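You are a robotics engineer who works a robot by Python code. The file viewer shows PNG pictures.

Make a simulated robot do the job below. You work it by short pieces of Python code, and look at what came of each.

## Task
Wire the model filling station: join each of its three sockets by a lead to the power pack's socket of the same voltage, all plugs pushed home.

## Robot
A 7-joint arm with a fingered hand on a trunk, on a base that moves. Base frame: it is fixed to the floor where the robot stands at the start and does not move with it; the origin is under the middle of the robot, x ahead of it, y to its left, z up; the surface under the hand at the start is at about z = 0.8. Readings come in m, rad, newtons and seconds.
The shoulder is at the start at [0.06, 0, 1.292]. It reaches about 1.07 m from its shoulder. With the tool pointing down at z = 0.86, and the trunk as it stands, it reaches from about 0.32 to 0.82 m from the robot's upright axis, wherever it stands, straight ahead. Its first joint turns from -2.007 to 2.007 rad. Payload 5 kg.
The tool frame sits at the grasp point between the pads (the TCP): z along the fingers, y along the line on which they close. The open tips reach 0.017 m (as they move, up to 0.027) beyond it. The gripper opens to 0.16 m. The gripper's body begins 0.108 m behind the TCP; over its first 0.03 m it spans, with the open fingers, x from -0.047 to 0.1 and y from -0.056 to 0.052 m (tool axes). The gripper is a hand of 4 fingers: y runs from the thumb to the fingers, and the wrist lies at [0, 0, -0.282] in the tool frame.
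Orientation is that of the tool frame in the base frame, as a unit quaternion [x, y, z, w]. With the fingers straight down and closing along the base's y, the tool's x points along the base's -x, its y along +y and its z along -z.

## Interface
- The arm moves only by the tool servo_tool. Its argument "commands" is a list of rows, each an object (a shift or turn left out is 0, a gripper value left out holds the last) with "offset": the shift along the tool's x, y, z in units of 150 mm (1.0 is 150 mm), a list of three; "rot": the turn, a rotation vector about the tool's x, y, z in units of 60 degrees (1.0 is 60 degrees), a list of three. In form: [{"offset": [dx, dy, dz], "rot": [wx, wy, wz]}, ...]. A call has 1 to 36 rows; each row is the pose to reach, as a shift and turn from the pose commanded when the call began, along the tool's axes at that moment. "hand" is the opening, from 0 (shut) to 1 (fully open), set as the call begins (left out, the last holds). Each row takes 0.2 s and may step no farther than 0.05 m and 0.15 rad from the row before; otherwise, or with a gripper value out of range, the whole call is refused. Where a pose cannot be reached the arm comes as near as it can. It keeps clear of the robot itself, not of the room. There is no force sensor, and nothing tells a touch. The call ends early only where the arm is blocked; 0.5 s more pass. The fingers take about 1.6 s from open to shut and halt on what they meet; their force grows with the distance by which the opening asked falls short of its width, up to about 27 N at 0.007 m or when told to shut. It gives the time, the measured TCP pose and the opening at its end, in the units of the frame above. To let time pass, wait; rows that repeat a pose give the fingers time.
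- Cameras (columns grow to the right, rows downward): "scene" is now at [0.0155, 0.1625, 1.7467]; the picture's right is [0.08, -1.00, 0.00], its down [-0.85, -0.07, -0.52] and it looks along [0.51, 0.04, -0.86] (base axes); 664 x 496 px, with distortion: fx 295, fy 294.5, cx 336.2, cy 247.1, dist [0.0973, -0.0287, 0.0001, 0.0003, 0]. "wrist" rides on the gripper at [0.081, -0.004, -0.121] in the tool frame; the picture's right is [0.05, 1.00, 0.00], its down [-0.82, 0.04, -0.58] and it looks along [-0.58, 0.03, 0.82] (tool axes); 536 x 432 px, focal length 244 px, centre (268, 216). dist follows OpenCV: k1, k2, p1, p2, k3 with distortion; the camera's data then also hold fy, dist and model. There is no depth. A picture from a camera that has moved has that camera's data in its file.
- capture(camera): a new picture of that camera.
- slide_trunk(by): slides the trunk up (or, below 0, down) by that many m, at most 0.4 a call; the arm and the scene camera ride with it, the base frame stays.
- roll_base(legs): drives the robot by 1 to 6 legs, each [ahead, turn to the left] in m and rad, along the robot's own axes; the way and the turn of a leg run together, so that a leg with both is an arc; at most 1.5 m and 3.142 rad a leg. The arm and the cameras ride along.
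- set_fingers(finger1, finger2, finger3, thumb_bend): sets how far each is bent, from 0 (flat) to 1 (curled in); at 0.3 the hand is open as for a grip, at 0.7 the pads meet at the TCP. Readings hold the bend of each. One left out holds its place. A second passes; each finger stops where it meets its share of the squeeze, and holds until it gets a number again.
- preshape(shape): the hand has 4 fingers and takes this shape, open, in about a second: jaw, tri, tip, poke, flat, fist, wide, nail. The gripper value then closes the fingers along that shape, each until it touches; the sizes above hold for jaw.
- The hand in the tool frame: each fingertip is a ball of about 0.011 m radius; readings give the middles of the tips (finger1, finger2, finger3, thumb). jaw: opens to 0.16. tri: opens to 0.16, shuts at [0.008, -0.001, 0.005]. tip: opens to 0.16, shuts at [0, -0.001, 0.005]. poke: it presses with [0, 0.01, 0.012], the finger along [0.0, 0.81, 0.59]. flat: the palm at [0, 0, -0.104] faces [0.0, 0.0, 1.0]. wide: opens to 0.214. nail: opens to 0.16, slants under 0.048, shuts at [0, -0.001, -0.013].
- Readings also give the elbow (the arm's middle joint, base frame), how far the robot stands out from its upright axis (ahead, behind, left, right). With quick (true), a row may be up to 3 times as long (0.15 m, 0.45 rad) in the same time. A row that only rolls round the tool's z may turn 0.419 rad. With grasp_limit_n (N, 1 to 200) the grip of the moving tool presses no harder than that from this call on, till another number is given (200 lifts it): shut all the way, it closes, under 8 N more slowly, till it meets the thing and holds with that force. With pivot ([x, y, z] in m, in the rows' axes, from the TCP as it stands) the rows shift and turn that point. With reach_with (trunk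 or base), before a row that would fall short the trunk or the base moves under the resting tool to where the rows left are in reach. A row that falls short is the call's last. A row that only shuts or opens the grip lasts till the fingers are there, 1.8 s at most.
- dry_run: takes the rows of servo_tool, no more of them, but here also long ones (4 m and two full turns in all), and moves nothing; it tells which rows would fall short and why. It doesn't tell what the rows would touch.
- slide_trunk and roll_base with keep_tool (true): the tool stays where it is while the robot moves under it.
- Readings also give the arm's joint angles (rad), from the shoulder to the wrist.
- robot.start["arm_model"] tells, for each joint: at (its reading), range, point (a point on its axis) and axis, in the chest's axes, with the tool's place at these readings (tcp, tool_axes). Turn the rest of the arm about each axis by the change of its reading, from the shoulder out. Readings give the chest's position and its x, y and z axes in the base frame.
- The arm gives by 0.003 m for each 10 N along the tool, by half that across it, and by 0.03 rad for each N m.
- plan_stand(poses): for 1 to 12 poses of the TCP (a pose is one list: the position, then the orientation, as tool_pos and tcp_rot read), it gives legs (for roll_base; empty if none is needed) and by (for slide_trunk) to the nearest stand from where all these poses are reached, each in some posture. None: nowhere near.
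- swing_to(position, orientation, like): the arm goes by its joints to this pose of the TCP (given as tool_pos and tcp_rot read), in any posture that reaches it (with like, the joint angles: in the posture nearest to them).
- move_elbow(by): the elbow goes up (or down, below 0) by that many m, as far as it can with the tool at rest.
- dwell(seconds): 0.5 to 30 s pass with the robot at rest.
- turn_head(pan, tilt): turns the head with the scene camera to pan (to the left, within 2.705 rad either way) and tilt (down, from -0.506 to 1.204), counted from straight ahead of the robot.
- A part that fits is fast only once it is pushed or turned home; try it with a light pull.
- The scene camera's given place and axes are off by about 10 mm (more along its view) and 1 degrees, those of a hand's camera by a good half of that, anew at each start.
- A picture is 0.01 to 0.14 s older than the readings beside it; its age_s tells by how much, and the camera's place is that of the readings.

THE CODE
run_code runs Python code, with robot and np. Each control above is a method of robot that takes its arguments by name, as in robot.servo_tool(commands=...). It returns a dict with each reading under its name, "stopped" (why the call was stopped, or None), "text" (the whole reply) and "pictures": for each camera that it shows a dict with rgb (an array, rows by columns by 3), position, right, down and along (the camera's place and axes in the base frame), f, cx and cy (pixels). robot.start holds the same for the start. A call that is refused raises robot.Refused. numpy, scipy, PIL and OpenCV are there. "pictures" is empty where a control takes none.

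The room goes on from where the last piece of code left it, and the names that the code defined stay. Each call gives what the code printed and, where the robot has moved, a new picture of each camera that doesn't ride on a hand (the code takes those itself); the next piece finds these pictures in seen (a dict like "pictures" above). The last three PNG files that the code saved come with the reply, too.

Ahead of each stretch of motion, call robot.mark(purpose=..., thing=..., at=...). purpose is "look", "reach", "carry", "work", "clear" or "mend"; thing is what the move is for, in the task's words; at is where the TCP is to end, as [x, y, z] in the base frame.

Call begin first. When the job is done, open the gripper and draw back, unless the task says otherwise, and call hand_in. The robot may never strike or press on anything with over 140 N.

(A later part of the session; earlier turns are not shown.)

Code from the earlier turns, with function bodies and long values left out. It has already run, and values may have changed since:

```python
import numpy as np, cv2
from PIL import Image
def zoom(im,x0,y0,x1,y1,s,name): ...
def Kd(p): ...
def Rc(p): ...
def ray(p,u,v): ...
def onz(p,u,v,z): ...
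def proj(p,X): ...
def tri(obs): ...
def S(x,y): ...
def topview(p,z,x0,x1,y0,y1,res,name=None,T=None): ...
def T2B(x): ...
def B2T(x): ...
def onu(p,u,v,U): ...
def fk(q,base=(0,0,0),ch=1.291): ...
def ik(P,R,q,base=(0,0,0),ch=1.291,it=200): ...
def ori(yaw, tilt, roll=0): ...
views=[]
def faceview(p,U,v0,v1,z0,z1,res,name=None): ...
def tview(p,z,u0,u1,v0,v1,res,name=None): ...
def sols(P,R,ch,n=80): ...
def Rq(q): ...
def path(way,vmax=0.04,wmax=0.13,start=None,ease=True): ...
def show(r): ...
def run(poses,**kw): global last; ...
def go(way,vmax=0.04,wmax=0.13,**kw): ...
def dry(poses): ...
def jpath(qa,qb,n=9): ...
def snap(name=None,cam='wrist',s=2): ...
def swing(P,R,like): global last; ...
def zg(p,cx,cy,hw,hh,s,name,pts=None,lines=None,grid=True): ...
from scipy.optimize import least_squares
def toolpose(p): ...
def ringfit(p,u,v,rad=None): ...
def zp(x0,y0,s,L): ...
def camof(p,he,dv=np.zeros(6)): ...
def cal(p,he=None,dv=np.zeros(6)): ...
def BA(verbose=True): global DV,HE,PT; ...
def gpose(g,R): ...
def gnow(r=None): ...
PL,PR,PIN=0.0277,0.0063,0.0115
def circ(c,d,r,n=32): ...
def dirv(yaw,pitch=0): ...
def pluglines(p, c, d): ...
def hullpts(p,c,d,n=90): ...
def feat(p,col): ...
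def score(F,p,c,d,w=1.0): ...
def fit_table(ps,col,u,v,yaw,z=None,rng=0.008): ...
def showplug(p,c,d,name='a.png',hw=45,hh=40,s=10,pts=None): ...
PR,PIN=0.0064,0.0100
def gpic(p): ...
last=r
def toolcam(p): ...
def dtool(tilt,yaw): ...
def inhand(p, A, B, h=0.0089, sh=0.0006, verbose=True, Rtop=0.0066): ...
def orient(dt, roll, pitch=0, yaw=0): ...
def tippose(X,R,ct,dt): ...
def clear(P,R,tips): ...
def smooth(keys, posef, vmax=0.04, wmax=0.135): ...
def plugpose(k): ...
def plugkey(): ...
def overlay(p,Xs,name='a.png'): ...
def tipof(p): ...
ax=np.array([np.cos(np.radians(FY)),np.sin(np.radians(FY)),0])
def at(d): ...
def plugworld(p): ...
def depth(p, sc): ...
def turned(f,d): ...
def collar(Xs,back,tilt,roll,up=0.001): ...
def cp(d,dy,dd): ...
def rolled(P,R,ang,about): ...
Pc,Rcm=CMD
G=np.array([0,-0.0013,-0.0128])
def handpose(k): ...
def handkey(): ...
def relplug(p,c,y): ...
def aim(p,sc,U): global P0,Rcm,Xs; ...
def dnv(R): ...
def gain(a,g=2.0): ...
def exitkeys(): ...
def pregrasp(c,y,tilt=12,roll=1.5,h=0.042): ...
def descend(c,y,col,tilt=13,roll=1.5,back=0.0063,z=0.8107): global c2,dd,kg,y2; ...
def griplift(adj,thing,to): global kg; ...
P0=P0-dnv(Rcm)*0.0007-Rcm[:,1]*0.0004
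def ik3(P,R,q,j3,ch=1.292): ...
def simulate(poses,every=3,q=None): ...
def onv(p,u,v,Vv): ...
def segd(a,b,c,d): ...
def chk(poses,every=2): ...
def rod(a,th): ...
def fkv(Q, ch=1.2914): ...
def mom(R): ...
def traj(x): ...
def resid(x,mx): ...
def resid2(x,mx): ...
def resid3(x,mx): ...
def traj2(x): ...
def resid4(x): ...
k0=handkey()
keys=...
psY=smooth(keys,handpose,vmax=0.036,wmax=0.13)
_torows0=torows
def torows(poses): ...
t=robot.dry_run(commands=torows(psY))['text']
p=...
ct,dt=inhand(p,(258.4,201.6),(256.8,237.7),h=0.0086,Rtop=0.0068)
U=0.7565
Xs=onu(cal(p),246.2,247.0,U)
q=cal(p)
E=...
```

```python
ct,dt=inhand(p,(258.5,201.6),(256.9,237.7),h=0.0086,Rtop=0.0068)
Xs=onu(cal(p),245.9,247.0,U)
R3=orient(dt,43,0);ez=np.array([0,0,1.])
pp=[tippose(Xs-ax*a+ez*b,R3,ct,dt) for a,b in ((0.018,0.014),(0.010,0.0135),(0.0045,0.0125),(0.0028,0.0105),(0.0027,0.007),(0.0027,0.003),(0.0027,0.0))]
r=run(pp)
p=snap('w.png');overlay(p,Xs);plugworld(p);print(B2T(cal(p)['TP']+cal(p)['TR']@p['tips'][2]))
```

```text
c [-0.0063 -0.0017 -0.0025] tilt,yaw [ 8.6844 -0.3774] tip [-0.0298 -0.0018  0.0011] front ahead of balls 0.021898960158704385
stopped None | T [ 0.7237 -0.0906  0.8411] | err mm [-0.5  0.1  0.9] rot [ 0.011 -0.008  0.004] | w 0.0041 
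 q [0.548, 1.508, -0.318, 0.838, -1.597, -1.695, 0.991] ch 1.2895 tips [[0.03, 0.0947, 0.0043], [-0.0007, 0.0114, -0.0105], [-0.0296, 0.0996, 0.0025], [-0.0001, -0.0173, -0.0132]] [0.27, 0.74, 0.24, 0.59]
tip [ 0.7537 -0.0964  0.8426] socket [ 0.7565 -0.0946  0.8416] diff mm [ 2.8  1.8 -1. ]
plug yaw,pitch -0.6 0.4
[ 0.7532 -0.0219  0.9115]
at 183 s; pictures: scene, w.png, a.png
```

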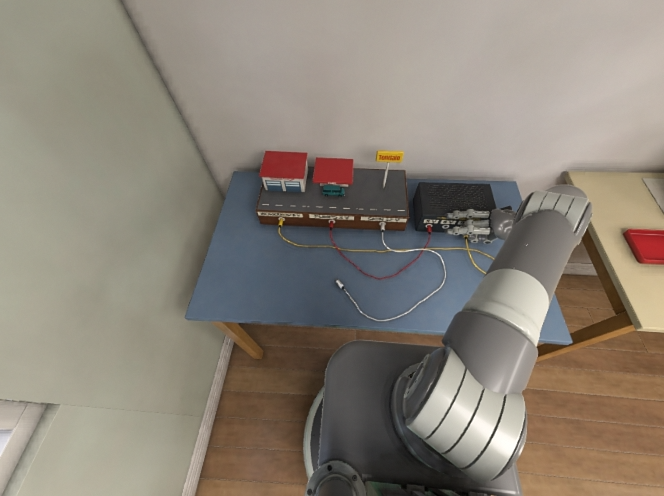

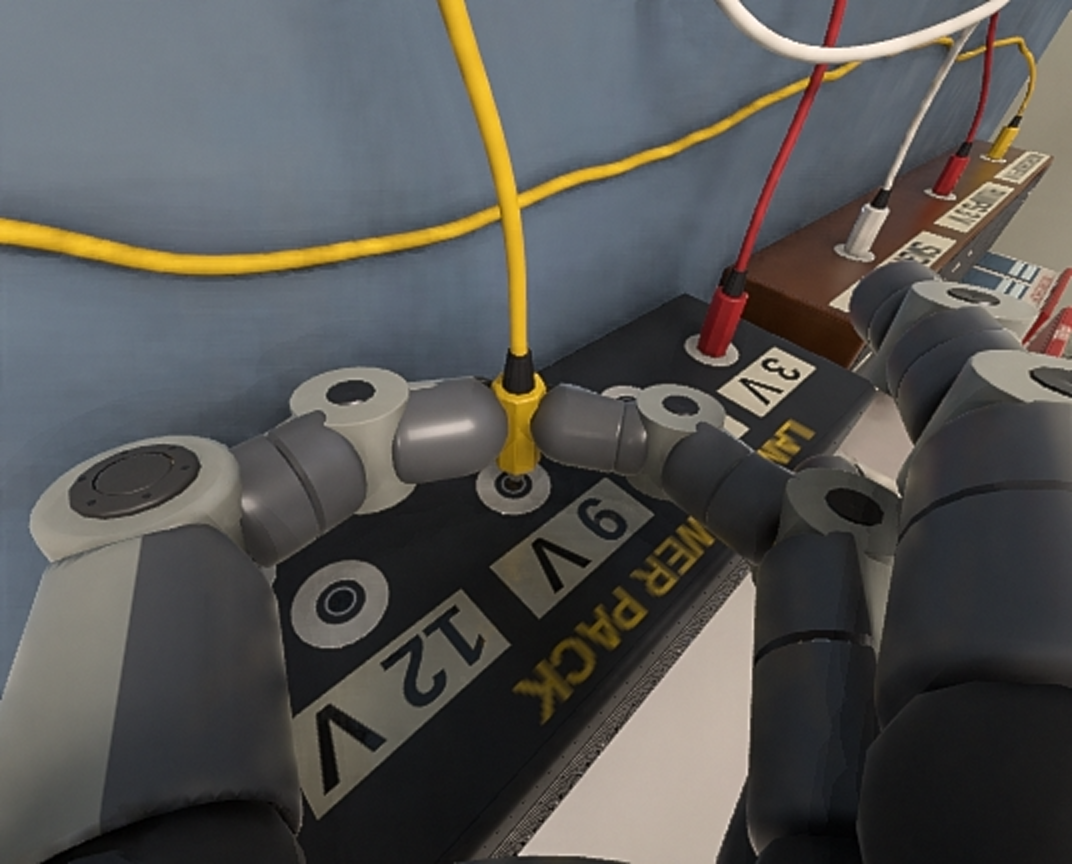

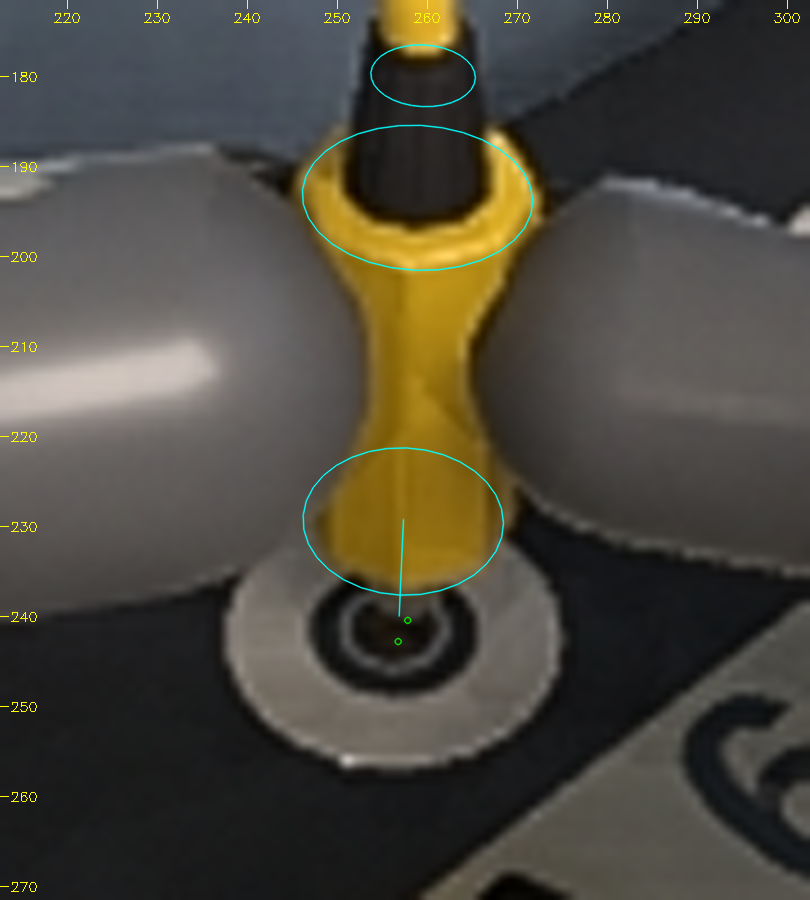

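```python
ct,dt=inhand(p,(259.0,201.4),(257.7,237.4),h=0.0086,Rtop=0.0068)
aim(p,(256.4,241.6),U)
robot.mark(purpose='work',thing="yellow plug into the power pack's 9 V socket",at=at(0.010)[0].tolist())
r=run([at(d) for d in (-0.002,0.0,0.0025,0.005,0.008,0.010)])
p=snap('w.png');overlay(p,Xs);plugworld(p);print(B2T(cal(p)['TP']+cal(p)['TR']@p['tips'][2]))
```

```text
c [-0.0063 -0.0013 -0.0022] tilt,yaw [8.8054 0.0586] tip [-0.0299 -0.0013  0.0014] front ahead of balls 0.02114188234540423
socket [ 0.7565 -0.0959  0.8418] off [ 2.7 -0.1 -0.9]
stopped None | T [ 0.731  -0.0919  0.8396] | err mm [-5.9 -0.9  0.3] rot [ 0.014 -0.007  0.007] | w 0.0041 
 q [0.557, 1.543, -0.309, 0.763, -1.599, -1.717, 1.037] ch 1.2896 tips [[0.03, 0.0947, 0.0043], [0.0003, 0.012, -0.0114], [-0.0295, 0.1017, 0.0012], [-0.0001, -0.0173, -0.0132]] [0.27, 0.74, 0.22, 0.87]
tip [ 0.7608 -0.0949  0.8408] socket [ 0.7565 -0.0959  0.8418] diff mm [-4.3 -1.   1. ]
plug yaw,pitch 0.0 0.7
[ 0.7596 -0.0205  0.912 ]
at 185 s; pictures: scene, w.png, a.png
```

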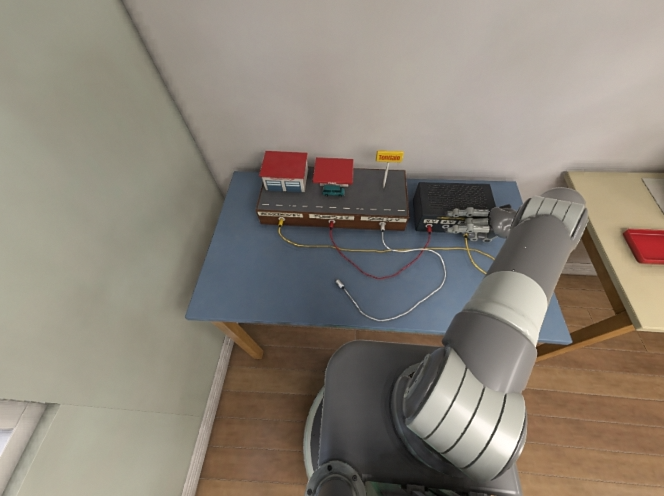

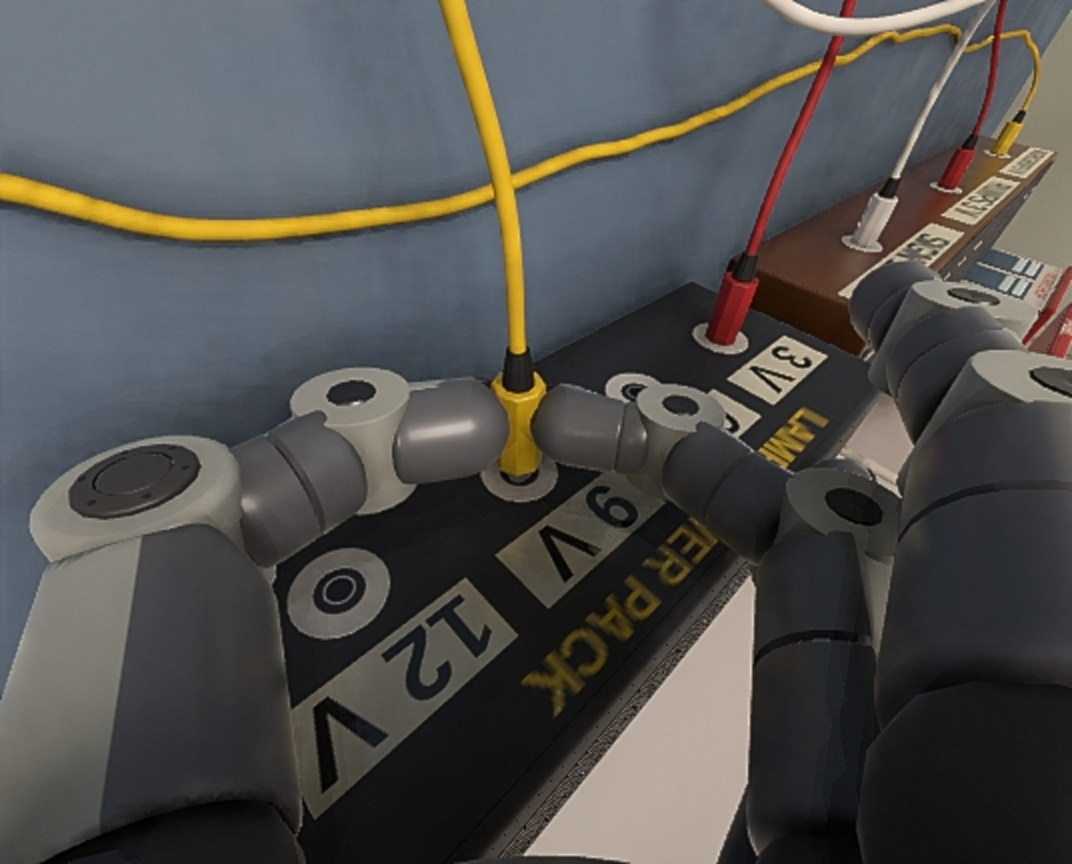

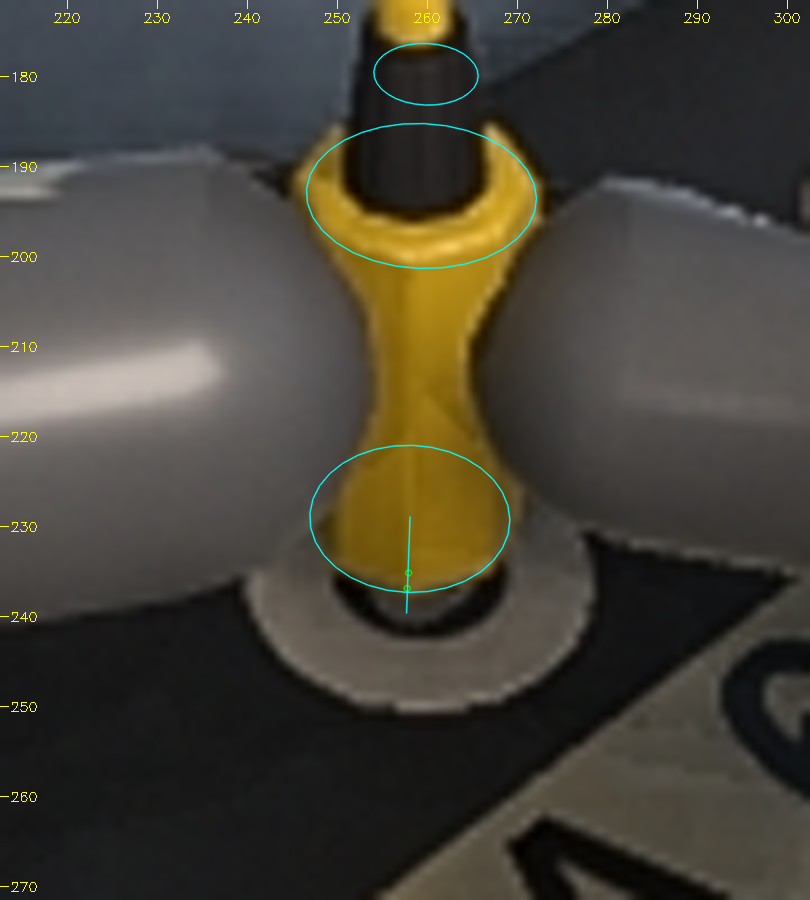

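```python
P0=P0+Rcm[:,1]*0.0007
r=run([at(d) for d in (0.0125,0.015,0.0175,0.020)])
p=snap('w.png');overlay(p,Xs);plugworld(p);print(B2T(cal(p)['TP']+cal(p)['TR']@p['tips'][2]))
```

```text
stopped None | T [ 0.7399 -0.0899  0.8395] | err mm [-7.   0.6 -0.3] rot [ 0.011 -0.007  0.007] | w 0.0028 
 q [0.559, 1.571, -0.302, 0.698, -1.599, -1.735, 1.084] ch 1.2896 tips [[0.03, 0.0947, 0.0043], [-0.0003, 0.0106, -0.0109], [-0.03, 0.1025, -0.0005], [-0.0001, -0.0173, -0.0132]] [0.27, 0.74, 0.21, 0.87]
tip [ 0.7691 -0.0933  0.8393] socket [ 0.7565 -0.0959  0.8418] diff mm [-12.6  -2.6   2.5]
plug yaw,pitch 0.3 0.5
[ 0.7681 -0.0195  0.9123]
at 186 s; pictures: scene, w.png, a.png
```

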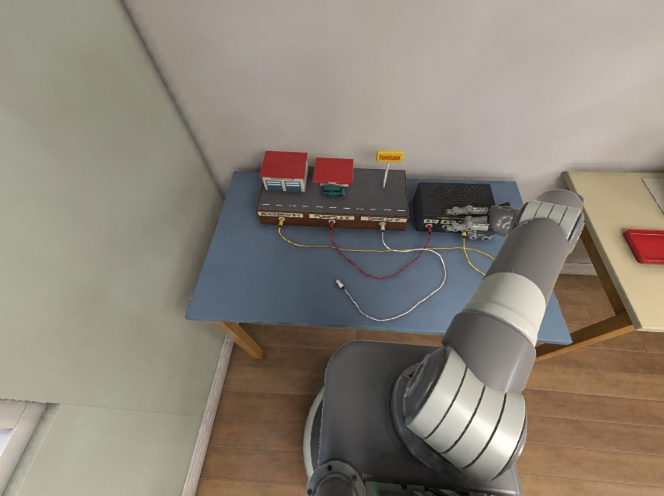

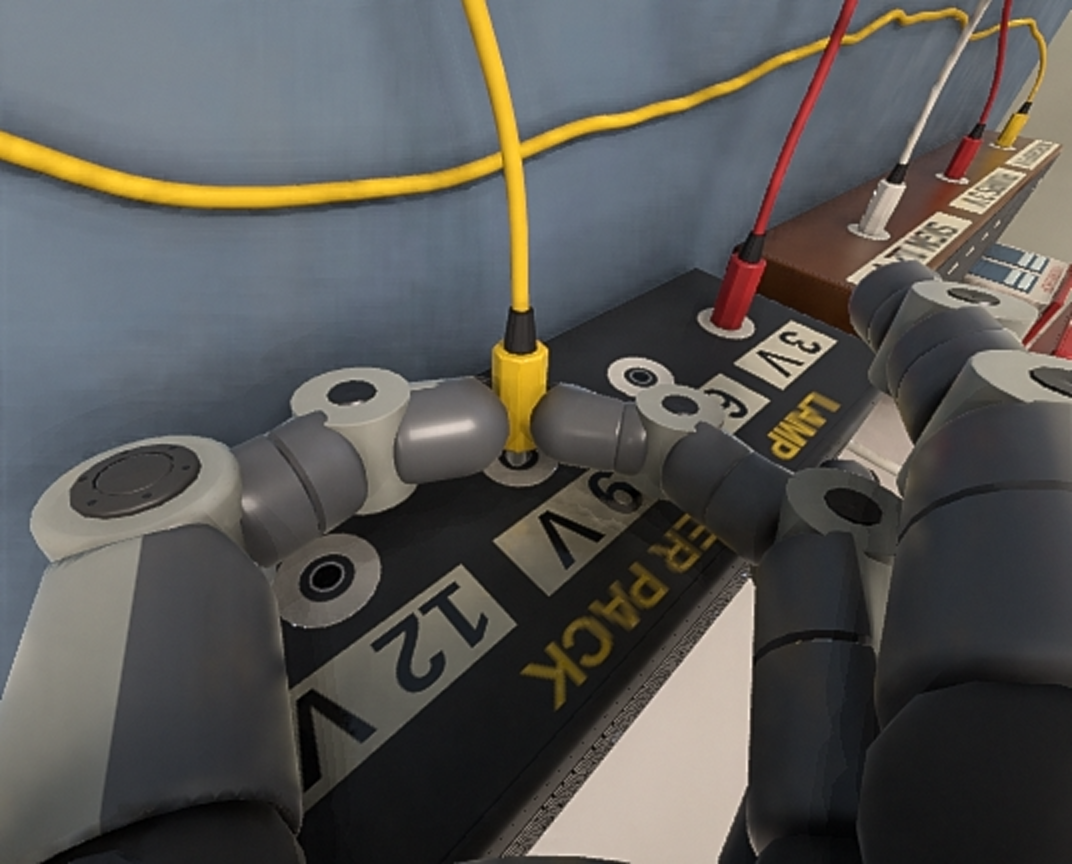

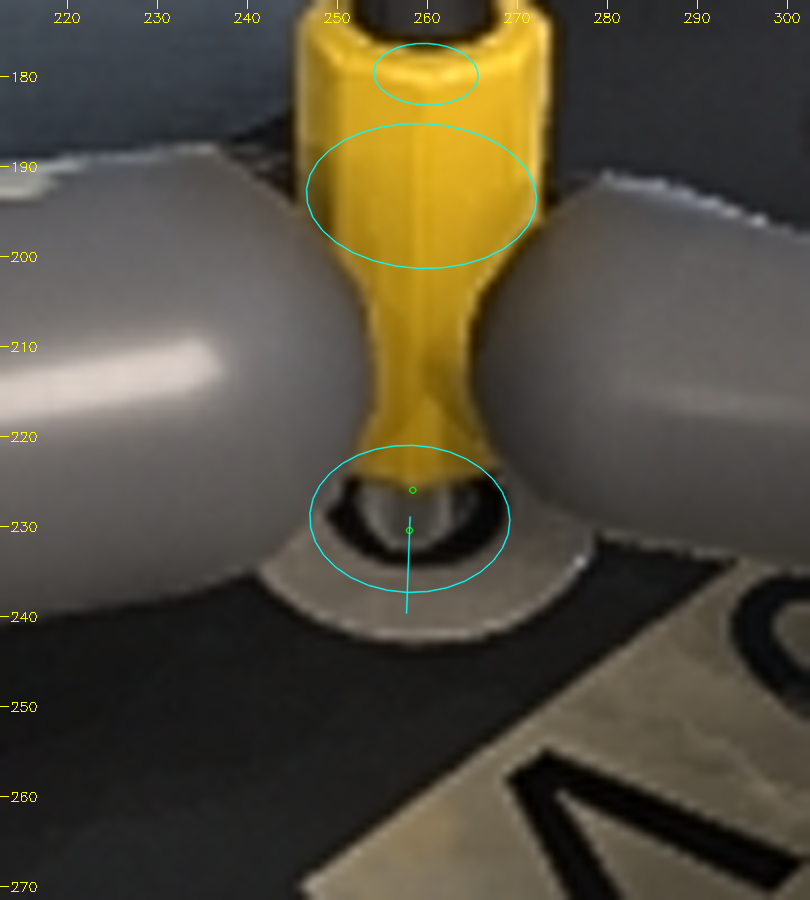

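```python
pk=p
zg(p,258,205,40,55,9,'b.png')
g_=gain(p,3) if False else None
for h in (0.0075,0.0086,0.0097,0.011):
    c_,d_=inhand(p,(259.8,181.0),(258.8,225.7),h=h,Rtop=0.0068)
    q=cal(p);tip=B2T(q['TP']+q['TR']@(c_+d_*(PL/2+PIN)));dw=B2T(q['TR']@d_)
    print('  tip',tip,'yaw,pitch',np.degrees(np.arctan2(dw[1],dw[0])).round(1),np.degrees(np.arcsin(dw[2])).round(1))
print('socket',onu(q,258.9,228.2,U))
im=p['rgb'][205:250,232:286].astype(float);im=np.clip((im/255)**0.6*330,0,255).astype(np.uint8)
Image.fromarray(cv2.resize(im,None,fx=18,fy=18,interpolation=cv2.INTER_CUBIC)).save('a.png')
```

```text
c [ 0.0049 -0.0012 -0.0048] tilt,yaw [2.7531 0.7579] tip [-0.0189 -0.0009 -0.0036] front ahead of balls 0.009107080168625097
  tip [ 0.7575 -0.0954  0.8419] yaw,pitch -3.4 5.3
c [ 0.0041 -0.0012 -0.0036] tilt,yaw [1.8172 0.7645] tip [-0.0198 -0.0009 -0.0028] front ahead of balls 0.009878843718042173
  tip [ 0.7585 -0.0949  0.8414] yaw,pitch -4.0 6.0
c [ 0.0032 -0.0012 -0.0024] tilt,yaw [0.879  0.7708] tip [-0.0206 -0.0009 -0.002 ] front ahead of balls 0.010596378934893817
  tip [ 0.7594 -0.0944  0.841 ] yaw,pitch -4.7 6.7
c [ 0.0023 -0.0012 -0.001 ] tilt,yaw [-0.2356  0.7781] tip [-0.0216 -0.0009 -0.0011] front ahead of balls 0.011376382955873034
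  tip [ 0.7605 -0.0939  0.8404] yaw,pitch -5.5 7.5
socket [ 0.7565 -0.0943  0.8409]
at 186 s; pictures: b.png, a.png
```

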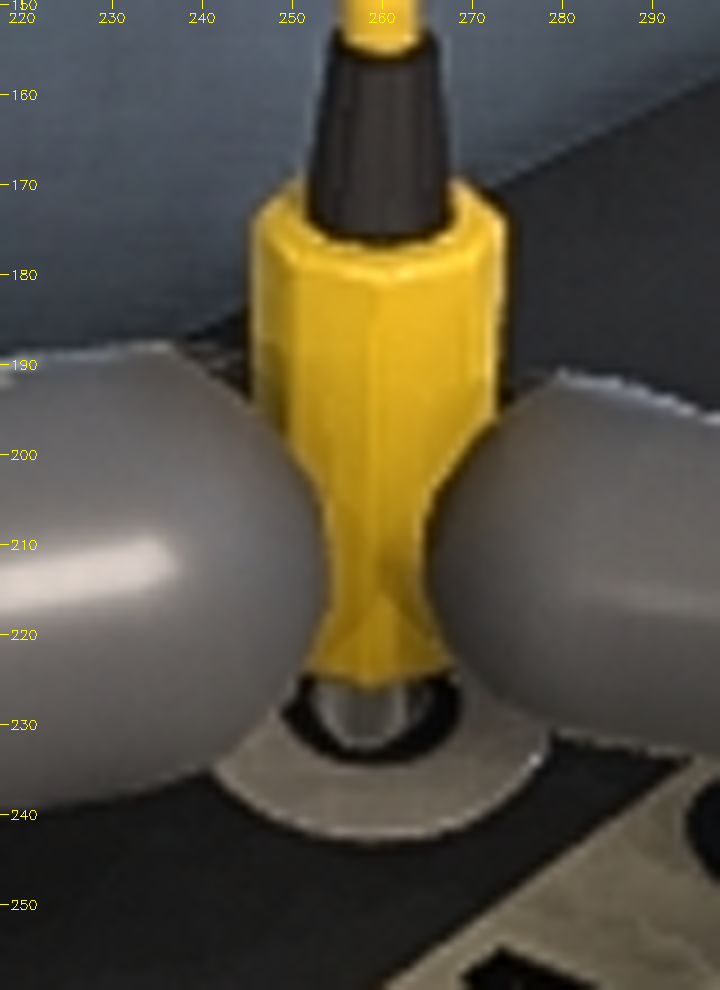

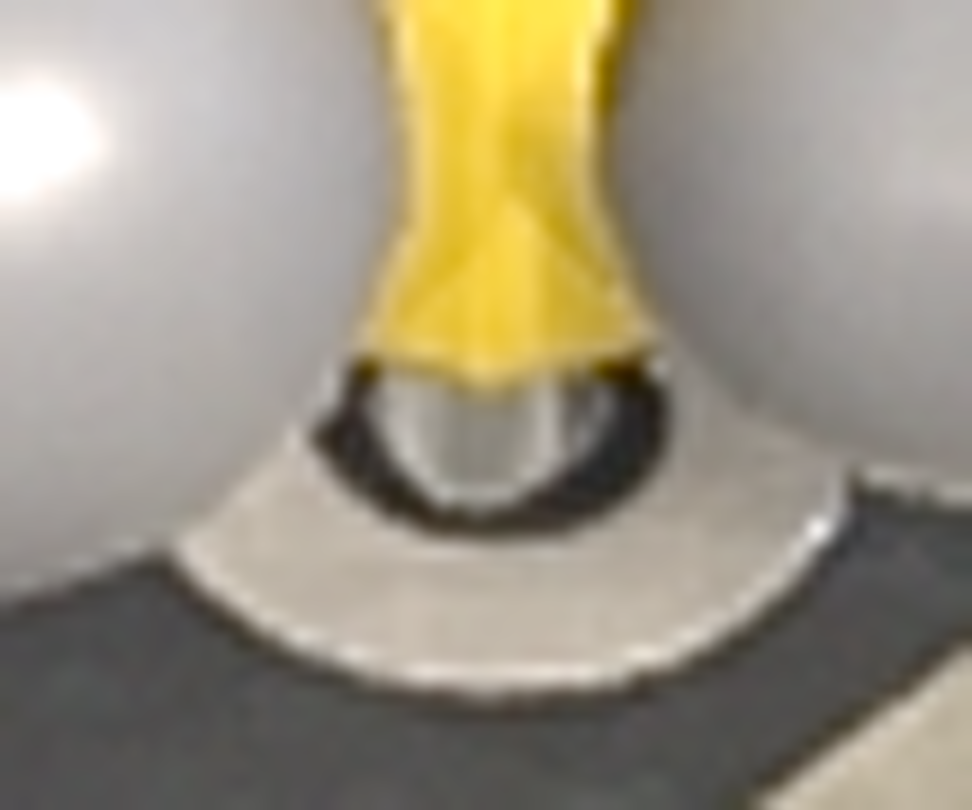

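```python
wv=[v for v in views if v['cam']=='wrist' and 'P' in v and 'tips' in v]
for i,v in enumerate(wv):
    g=B2T(v['P']+v['R']@G);print(i,g.round(3),v['tips'][1].round(4),v['tips'][3].round(4))
```

```text
0 [0.55  0.126 0.896] [0.0006 0.0908 0.0076] [ 0.0002 -0.0925  0.0044]
1 [0.538 0.129 0.848] [0.0005 0.0272 0.0064] [ 0.     -0.0432  0.0032]
2 [0.54  0.131 0.83 ] [-0.0001  0.0267  0.0055] [-0.0003 -0.0281  0.0042]
3 [0.54  0.131 0.83 ] [-0.0001  0.0267  0.0055] [-0.0003 -0.0281  0.0042]
4 [0.541 0.132 0.832] [0.0002 0.011  0.0059] [ 0.0002 -0.022   0.0055]
5 [0.54  0.13  0.894] [-0.0004  0.0056  0.0044] [ 0.0006 -0.0116  0.0037]
6 [0.531 0.136 0.827] [-0.0002  0.019  -0.0129] [ 0.0001 -0.0255 -0.0144]
7 [0.532 0.133 0.814] [ 0.0006  0.0216 -0.0125] [-0.0003 -0.0245 -0.0139]
8 [0.534 0.132 0.814] [-0.0003  0.0125 -0.0125] [ 0.0006 -0.0177 -0.0142]
9 [0.532 0.133 0.842] [ 0.0004  0.0081 -0.0129] [-0.0004 -0.0144 -0.0134]
10 [0.532 0.135 0.812] [ 0.0004  0.022  -0.0119] [ 0.0004 -0.0232 -0.0153]
11 [0.534 0.133 0.811] [ 0.0002  0.0121 -0.0123] [-0.0006 -0.0177 -0.0143]
12 [0.531 0.134 0.836] [ 0.      0.0125 -0.0114] [-0.0002 -0.0168 -0.0136]
13 [0.531 0.134 0.836] [ 0.      0.0125 -0.0114] [-0.0002 -0.0168 -0.0136]
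14 [0.683 0.022 0.855] [ 0.0001  0.0125 -0.0113] [-0.0002 -0.0168 -0.0136]
15 [0.721 0.02  0.852] [ 0.0001  0.0125 -0.0113] [-0.0002 -0.0168 -0.0136]
16 [0.738 0.023 0.851] [ 0.0001  0.0125 -0.0113] [-0.0002 -0.0168 -0.0136]
17 [0.737 0.023 0.851] [ 0.0001  0.0125 -0.0113] [ 0.     -0.0174 -0.013 ]
18 [0.738 0.023 0.852] [ 0.0004  0.011  -0.0103] [ 0.     -0.0174 -0.013 ]
19 [0.741 0.022 0.853] [ 0.0004  0.011  -0.0103] [ 0.     -0.0174 -0.013 ]
20 [0.731 0.022 0.852] [-0.0001  0.0202 -0.0113] [ 0.0001 -0.0218 -0.0141]
21 [0.731 0.022 0.852] [-0.0001  0.0124 -0.011 ] [-0.0005 -0.0169 -0.0128]
22 [0.743 0.02  0.855] [ 0.0002  0.0045 -0.015 ] [-0.0003 -0.0118 -0.017 ]
23 [0.732 0.02  0.851] [ 0.0002  0.0204 -0.0119] [ 0.0006 -0.0226 -0.0141]
24 [0.711 0.025 0.844] [ 0.0002  0.0204 -0.0119] [ 0.0006 -0.0226 -0.0141]
25 [0.721 0.025 0.842] [ 0.      0.0102 -0.0127] [ 0.0004 -0.0162 -0.0135]
26 [0.722 0.025 0.842] [ 0.      0.0104 -0.0132] [ 0.     -0.0151 -0.0147]
27 [0.718 0.025 0.843] [-0.0003  0.0106 -0.0121] [ 0.     -0.0151 -0.0147]
28 [0.527 0.492 0.844] [ 0.0005  0.022  -0.0113] [ 0.0007 -0.0251 -0.0145]
29 [0.532 0.491 0.812] [ 0.      0.0221 -0.0121] [ 0.     -0.0236 -0.0146]
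30 [0.531 0.489 0.814] [ 0.0004  0.011  -0.0123] [-0.0004 -0.0174 -0.0146]
31 [0.531 0.491 0.839] [ 0.0002  0.013  -0.0109] [-0.0007 -0.0184 -0.0135]
32 [0.693 0.383 0.856] [-0.0001  0.0114 -0.0121] [ 0.     -0.0165 -0.0136]
33 [0.718 0.381 0.848] [ 0.0001  0.0121 -0.0106] [ 0.     -0.0165 -0.0136]
34 [0.734 0.38  0.849] [ 0.0001  0.0121 -0.0106] [ 0.     -0.0165 -0.0136]
35 [0.74  0.381 0.848] [ 0.0001  0.0121 -0.0106] [ 0.     -0.0165 -0.0136]
36 [0.741 0.38  0.847] [ 0.0001  0.0121 -0.0106] [ 0.     -0.0165 -0.0136]
37 [0.74  0.382 0.849] [ 0.0001  0.0121 -0.0106] [ 0.     -0.0165 -0.0136]
38 [0.454 0.402 0.844] [ 0.0001  0.023  -0.0125] [ 0.0004 -0.0249 -0.0143]
39 [0.454 0.405 0.812] [ 0.0001  0.023  -0.0125] [ 0.0004 -0.0249 -0.0143]
40 [0.456 0.407 0.812] [-0.0005  0.0121 -0.0128] [-0.0002 -0.0194 -0.0148]
41 [0.455 0.405 0.839] [-0.0002  0.0116 -0.012 ] [ 0.0001 -0.0177 -0.0139]
42 [0.707 0.569 0.848] [-0.0001  0.0106 -0.0117] [-0.0004 -0.0168 -0.0143]
43 [0.729 0.571 0.847] [-0.0004  0.0116 -0.0117] [-0.0004 -0.0168 -0.0143]
44 [0.74  0.573 0.848] [-0.0002  0.0113 -0.0111] [-0.0004 -0.0168 -0.0143]
45 [0.745 0.573 0.848] [-0.0002  0.0113 -0.0111] [-0.0004 -0.0168 -0.0143]
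46 [0.745 0.573 0.848] [-0.0002  0.0113 -0.0111] [-0.0004 -0.0168 -0.0143]
47 [0.611 0.496 0.963] [-0.0005  0.0227 -0.0118] [ 0.0009 -0.0249 -0.0141]
48 [ 0.426 -0.06   0.855] [-0.0005  0.0227 -0.0118] [ 0.0009 -0.0249 -0.0141]
49 [ 0.428 -0.061  0.812] [-0.0005  0.0227 -0.0118] [ 0.0009 -0.0249 -0.0141]
50 [ 0.426 -0.061  0.811] [-0.0005  0.0129 -0.0138] [-0.0002 -0.0177 -0.0148]
51 [ 0.425 -0.06   0.837] [-0.0004  0.0131 -0.0122] [ 0.0001 -0.018  -0.0137]
52 [ 0.23  -0.288  1.235] [-0.0007  0.0119 -0.011 ] [ 0.     -0.0173 -0.0143]
53 [ 0.1   -0.31   1.321] [-0.0007  0.0119 -0.011 ] [ 0.     -0.0173 -0.0143]
54 [ 0.097 -0.293  1.485] [-0.0007  0.0119 -0.011 ] [-0.0001 -0.0158 -0.0141]
55 [ 0.097 -0.293  1.485] [-0.0007  0.0119 -0.011 ] [-0.0001 -0.0158 -0.0141]
56 [ 0.097 -0.293  1.485] [-0.0007  0.0119 -0.011 ] [-0.0001 -0.0158 -0.0141]
57 [ 0.343 -0.167  1.753] [-0.0007  0.0119 -0.011 ] [ 0.0003 -0.0162 -0.0134]
58 [0.503 0.378 1.465] [-0.0007  0.0119 -0.011 ] [ 0.0003 -0.0162 -0.0134]
59 [0.702 0.191 0.852] [-0.0007  0.0119 -0.011 ] [ 0.0003 -0.0162 -0.0134]
60 [0.724 0.19  0.848] [-0.0007  0.0119 -0.011 ] [ 0.0003 -0.0162 -0.0134]
61 [0.736 0.191 0.849] [-0.0007  0.0119 -0.011 ] [ 0.0003 -0.0162 -0.0134]
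62 [0.742 0.19  0.85 ] [-0.0007  0.0119 -0.011 ] [ 0.0002 -0.016  -0.0142]
63 [0.742 0.19  0.85 ] [-0.0007  0.0119 -0.011 ] [ 0.0002 -0.016  -0.0142]
64 [0.663 0.133 0.923] [ 0.0005  0.023  -0.0119] [ 0.0003 -0.0251 -0.0137]
65 [ 0.47  -0.33   0.848] [ 0.0005  0.023  -0.0119] [ 0.0003 -0.0251 -0.0137]
66 [ 0.472 -0.327  0.812] [ 0.0005  0.023  -0.0119] [ 0.0003 -0.0251 -0.0137]
67 [ 0.471 -0.326  0.811] [-0.0002  0.0122 -0.013 ] [ 0.     -0.0181 -0.0156]
68 [ 0.472 -0.326  0.838] [ 0.      0.0127 -0.012 ] [ 0.0003 -0.0193 -0.0138]
69 [ 0.701 -0.1    0.864] [ 0.0009  0.011  -0.0113] [-0.0001 -0.0173 -0.0132]
70 [ 0.722 -0.1    0.849] [-0.0007  0.0114 -0.0105] [-0.0001 -0.0173 -0.0132]
71 [ 0.729 -0.102  0.848] [ 0.0003  0.012  -0.0114] [-0.0001 -0.0173 -0.0132]
72 [ 0.738 -0.1    0.848] [-0.0003  0.0106 -0.0109] [-0.0001 -0.0173 -0.0132]
at 186 s; pictures: none, as the robot has not moved
```

```python
def crop(v,x0=238,x1=280,y0=172,y1=262,s=6,gam=0.7):
    im=v['rgb'][y0:y1,x0:x1].astype(float);im=np.clip((im/255)**gam*290,0,255).astype(np.uint8)
    c=cv2.resize(im,None,fx=s,fy=s,interpolation=cv2.INTER_CUBIC)
    for y in range((y0+9)//10*10,y1,10):cv2.line(c,(0,int((y-y0+.5)*s)),(6,int((y-y0+.5)*s)),(255,0,0),1);cv2.putText(c,str(y),(7,int((y-y0+.5)*s)+4),0,0.35,(255,0,0),1)
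    return c
Image.fromarray(np.vstack([np.hstack([crop(wv[i]) for i in (33,34,43,44,45,60)]),np.hstack([crop(wv[i]) for i in (61,66,69,70,71,72)])])).save('a.png')
```

```text
at 186 s; pictures: a.png
```

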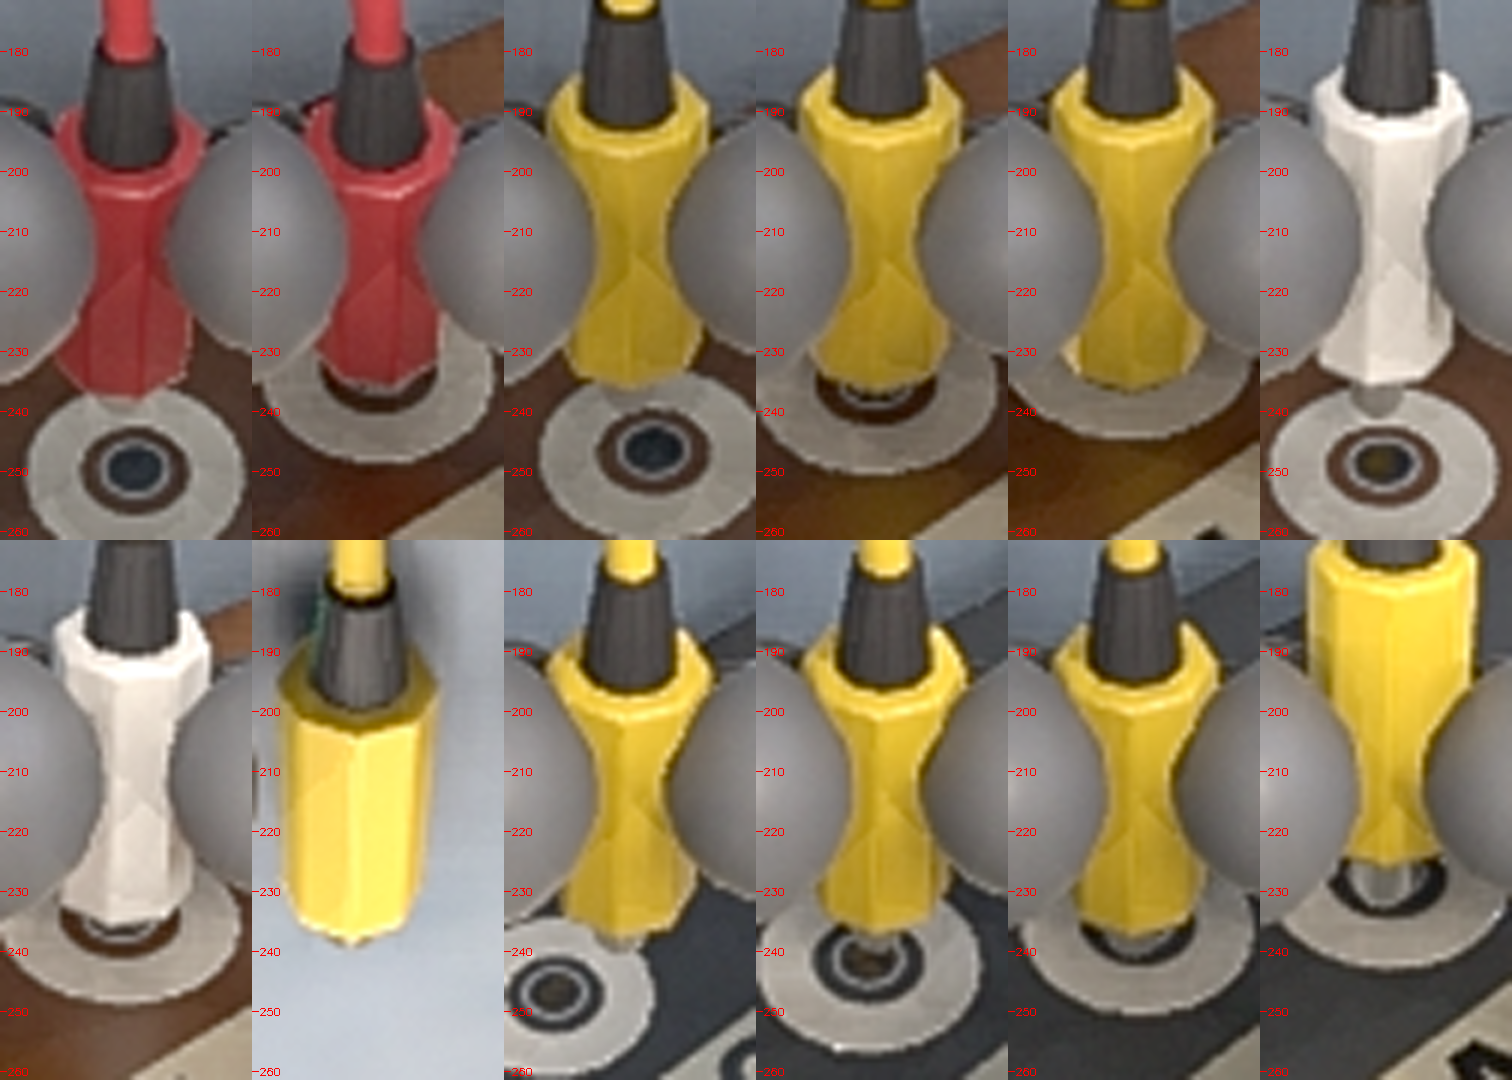

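```python
from scipy.ndimage import map_coordinates
def ringsize(v,sc,U,angs=None,verbose=True):
    q=cal(v);X=onu(q,sc[0],sc[1],U);g=v['rgb'].astype(float).mean(2);ey=np.array([-ax[1],ax[0],0]);ez=np.array([0,0,1.])
    rr=np.linspace(0.0085,0.0145,61);pts=[]
    for a in np.radians(np.arange(0,360,6)):
        d=ey*np.cos(a)+ez*np.sin(a);px=proj(q,np.array([T2B(X+d*r_) for r_ in rr]))
        I=map_coordinates(g,[px[:,1],px[:,0]],order=1);hi=np.median(I[:10]);lo=np.median(I[-10:])
        if hi-lo<35 or I[:12].std()>6 or I[-12:].std()>5: continue
        k=np.where(I<(hi+lo)/2)[0][0];r_=np.interp((hi+lo)/2,[I[k],I[k-1]],[rr[k],rr[k-1]]);pts.append((r_*np.cos(a),r_*np.sin(a)))
    pts=np.array(pts)*1000
    s=least_squares(lambda x:np.hypot(pts[:,0]-x[0],pts[:,1]-x[1])-x[2],[0,0,11],loss='soft_l1',f_scale=0.1)
    C=X+(ey*s.x[0]+ez*s.x[1])/1000;D=U-B2T(q['position'])[0]
    if verbose:print(len(pts),'centre',C.round(4),'px',proj(q,T2B(C))[0].round(2),'R %.3f'%s.x[2],'rms %.2f'%np.std(s.fun),'cam-face %.4f'%D)
    return C,s.x[2],D
for i,sc,U_ in [(32,None,0.760),(33,None,0.760),(42,None,0.763),(43,None,0.763),(59,(255.2,268),0.7593),(60,(258.1,248.8),0.7593),(14,None,0.7578),(69,(245.9,247),0.7565),(70,(256.4,241.6),0.7565),(69,(169.5,298),0.7559),(70,(170,302),0.7559),(71,(169.5,295),0.7559),(72,(163,288),0.7559)]:
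    v=wv[i]
    if sc is None:
        Xg={32:(0.760,0.3855,0.8405),33:(0.760,0.3855,0.8405),42:(0.763,0.5755,0.841),43:(0.763,0.5755,0.841),14:(0.7578,0.026,0.8414)}[i];sc=proj(cal(v),T2B(Xg))[0]
    print(i,end=' ')
    try: ringsize(v,sc,U_)
    except Exception as e: print(e)
```

```text
32 48 centre [0.76   0.3849 0.8417] px [252.07 272.33] R 12.012 rms 0.08 cam-face 0.1468
33 57 centre [0.76   0.3858 0.8405] px [260.09 250.  ] R 12.011 rms 0.35 cam-face 0.1317
42 47 centre [0.763  0.5761 0.84  ] px [260.45 257.61] R 12.111 rms 0.10 cam-face 0.1490
43 51 centre [0.763  0.5754 0.8411] px [262.54 246.67] R 12.114 rms 0.09 cam-face 0.1183
59 60 centre [0.7593 0.1951 0.8413] px [255.33 268.21] R 12.048 rms 0.09 cam-face 0.1371
60 53 centre [0.7593 0.1945 0.8404] px [258.18 248.99] R 12.005 rms 0.09 cam-face 0.1112
14 60 centre [0.7578 0.026  0.841 ] px [256.71 255.67] R 12.064 rms 0.09 cam-face 0.1748
69 46 centre [ 0.7565 -0.0946  0.8418] px [246.05 247.19] R 12.091 rms 0.23 cam-face 0.1455
70 41 centre [ 0.7565 -0.0959  0.8417] px [256.3  241.55] R 11.999 rms 0.09 cam-face 0.1222
69 60 centre [ 0.7559 -0.1546  0.8421] px [169.77 298.12] R 12.053 rms 0.07 cam-face 0.1449
70 55 centre [ 0.7559 -0.1553  0.8419] px [170.02 300.19] R 11.920 rms 0.06 cam-face 0.1216
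71 54 centre [ 0.7559 -0.1539  0.8415] px [169.42 294.68] R 11.944 rms 0.06 cam-face 0.1144
72 34 centre [ 0.7559 -0.1537  0.8404] px [163.01 288.15] R 12.017 rms 0.07 cam-face 0.1055
at 186 s; pictures: none, as the robot has not moved
```

```python
ct,dt=inhand(pk,(259.8,181.0),(258.8,225.7),h=0.0068,Rtop=0.0068)
k0=handkey();print(k0)
keys=[k0,k0+[-0.014,0,0.002,0,0,0],k0+[-0.03,-0.002,0.012,0,0,-1],[0.665,-0.13,0.868,-3,11,22],[0.615,-0.16,0.852,-5,12,3]]
psM=smooth(keys,handpose,vmax=0.016,wmax=0.09);print(len(psM));simulate(psM,3)
robot.mark(purpose='mend',thing="yellow plug (slipped in the pinch): set it down to take it anew",at=psM[-1][0].tolist())
r=run(psM)
p=snap('w.png');ps=snap('s.png','scene',2)
a=tview(cal(p),0.802,0.50,0.78,-0.34,0.06,0.0005,None);b=tview(cal(ps),0.802,0.50,0.78,-0.34,0.06,0.0005,None)
Image.fromarray(np.hstack([np.array(a),np.array(b)])).save('a.png')
```

```text
c [ 0.0055 -0.0012 -0.0056] tilt,yaw [3.3483 0.7536] tip [-0.0183 -0.0009 -0.0042] front ahead of balls 0.008586931436119577
[ 0.7449 -0.1001  0.8481 -0.084   9.0364 42.9988]
12
0 [ 0.55  1.54 -0.31  0.75 -1.6  -1.71  1.06] [ 0.739 -0.091  0.841] f3 [ 0.767 -0.014  0.935] el [ 0.46 -0.05  1.26] 
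3 [ 0.47  1.36 -0.4   1.11 -1.61 -1.54  0.81] [ 0.699 -0.1    0.855] f3 [ 0.728 -0.015  0.941] el [ 0.47 -0.02  1.33] 
6 [ 0.33  1.23 -0.54  1.43 -1.6  -1.24  0.54] [ 0.67  -0.123  0.857] f3 [ 0.703 -0.02   0.92 ] el [0.49 0.03 1.39] 
9 [ 0.2   1.17 -0.63  1.66 -1.53 -0.95  0.27] [ 0.634 -0.147  0.848] f3 [ 0.67  -0.034  0.885] el [0.5  0.07 1.41] 
11 [ 0.15  1.17 -0.65  1.73 -1.47 -0.83  0.14] [ 0.618 -0.158  0.84 ] f3 [ 0.655 -0.042  0.864] el [0.5  0.09 1.41] 
stopped None | T [ 0.6182 -0.1586  0.8413] | err mm [ 0.4 -0.3  1.7] rot [-0.001  0.001 -0.004] | w 0.0035 
 q [0.164, 1.166, -0.639, 1.73, -1.482, -0.812, 0.14] ch 1.2914 tips [[0.0301, 0.094, 0.0039], [-0.0003, 0.0106, -0.0109], [-0.0307, 0.0942, 0.0055], [-0.0001, -0.0173, -0.0132]] [0.27, 0.74, 0.27, 0.59]
at 189 s; pictures: scene, w.png, s.png, a.png
```

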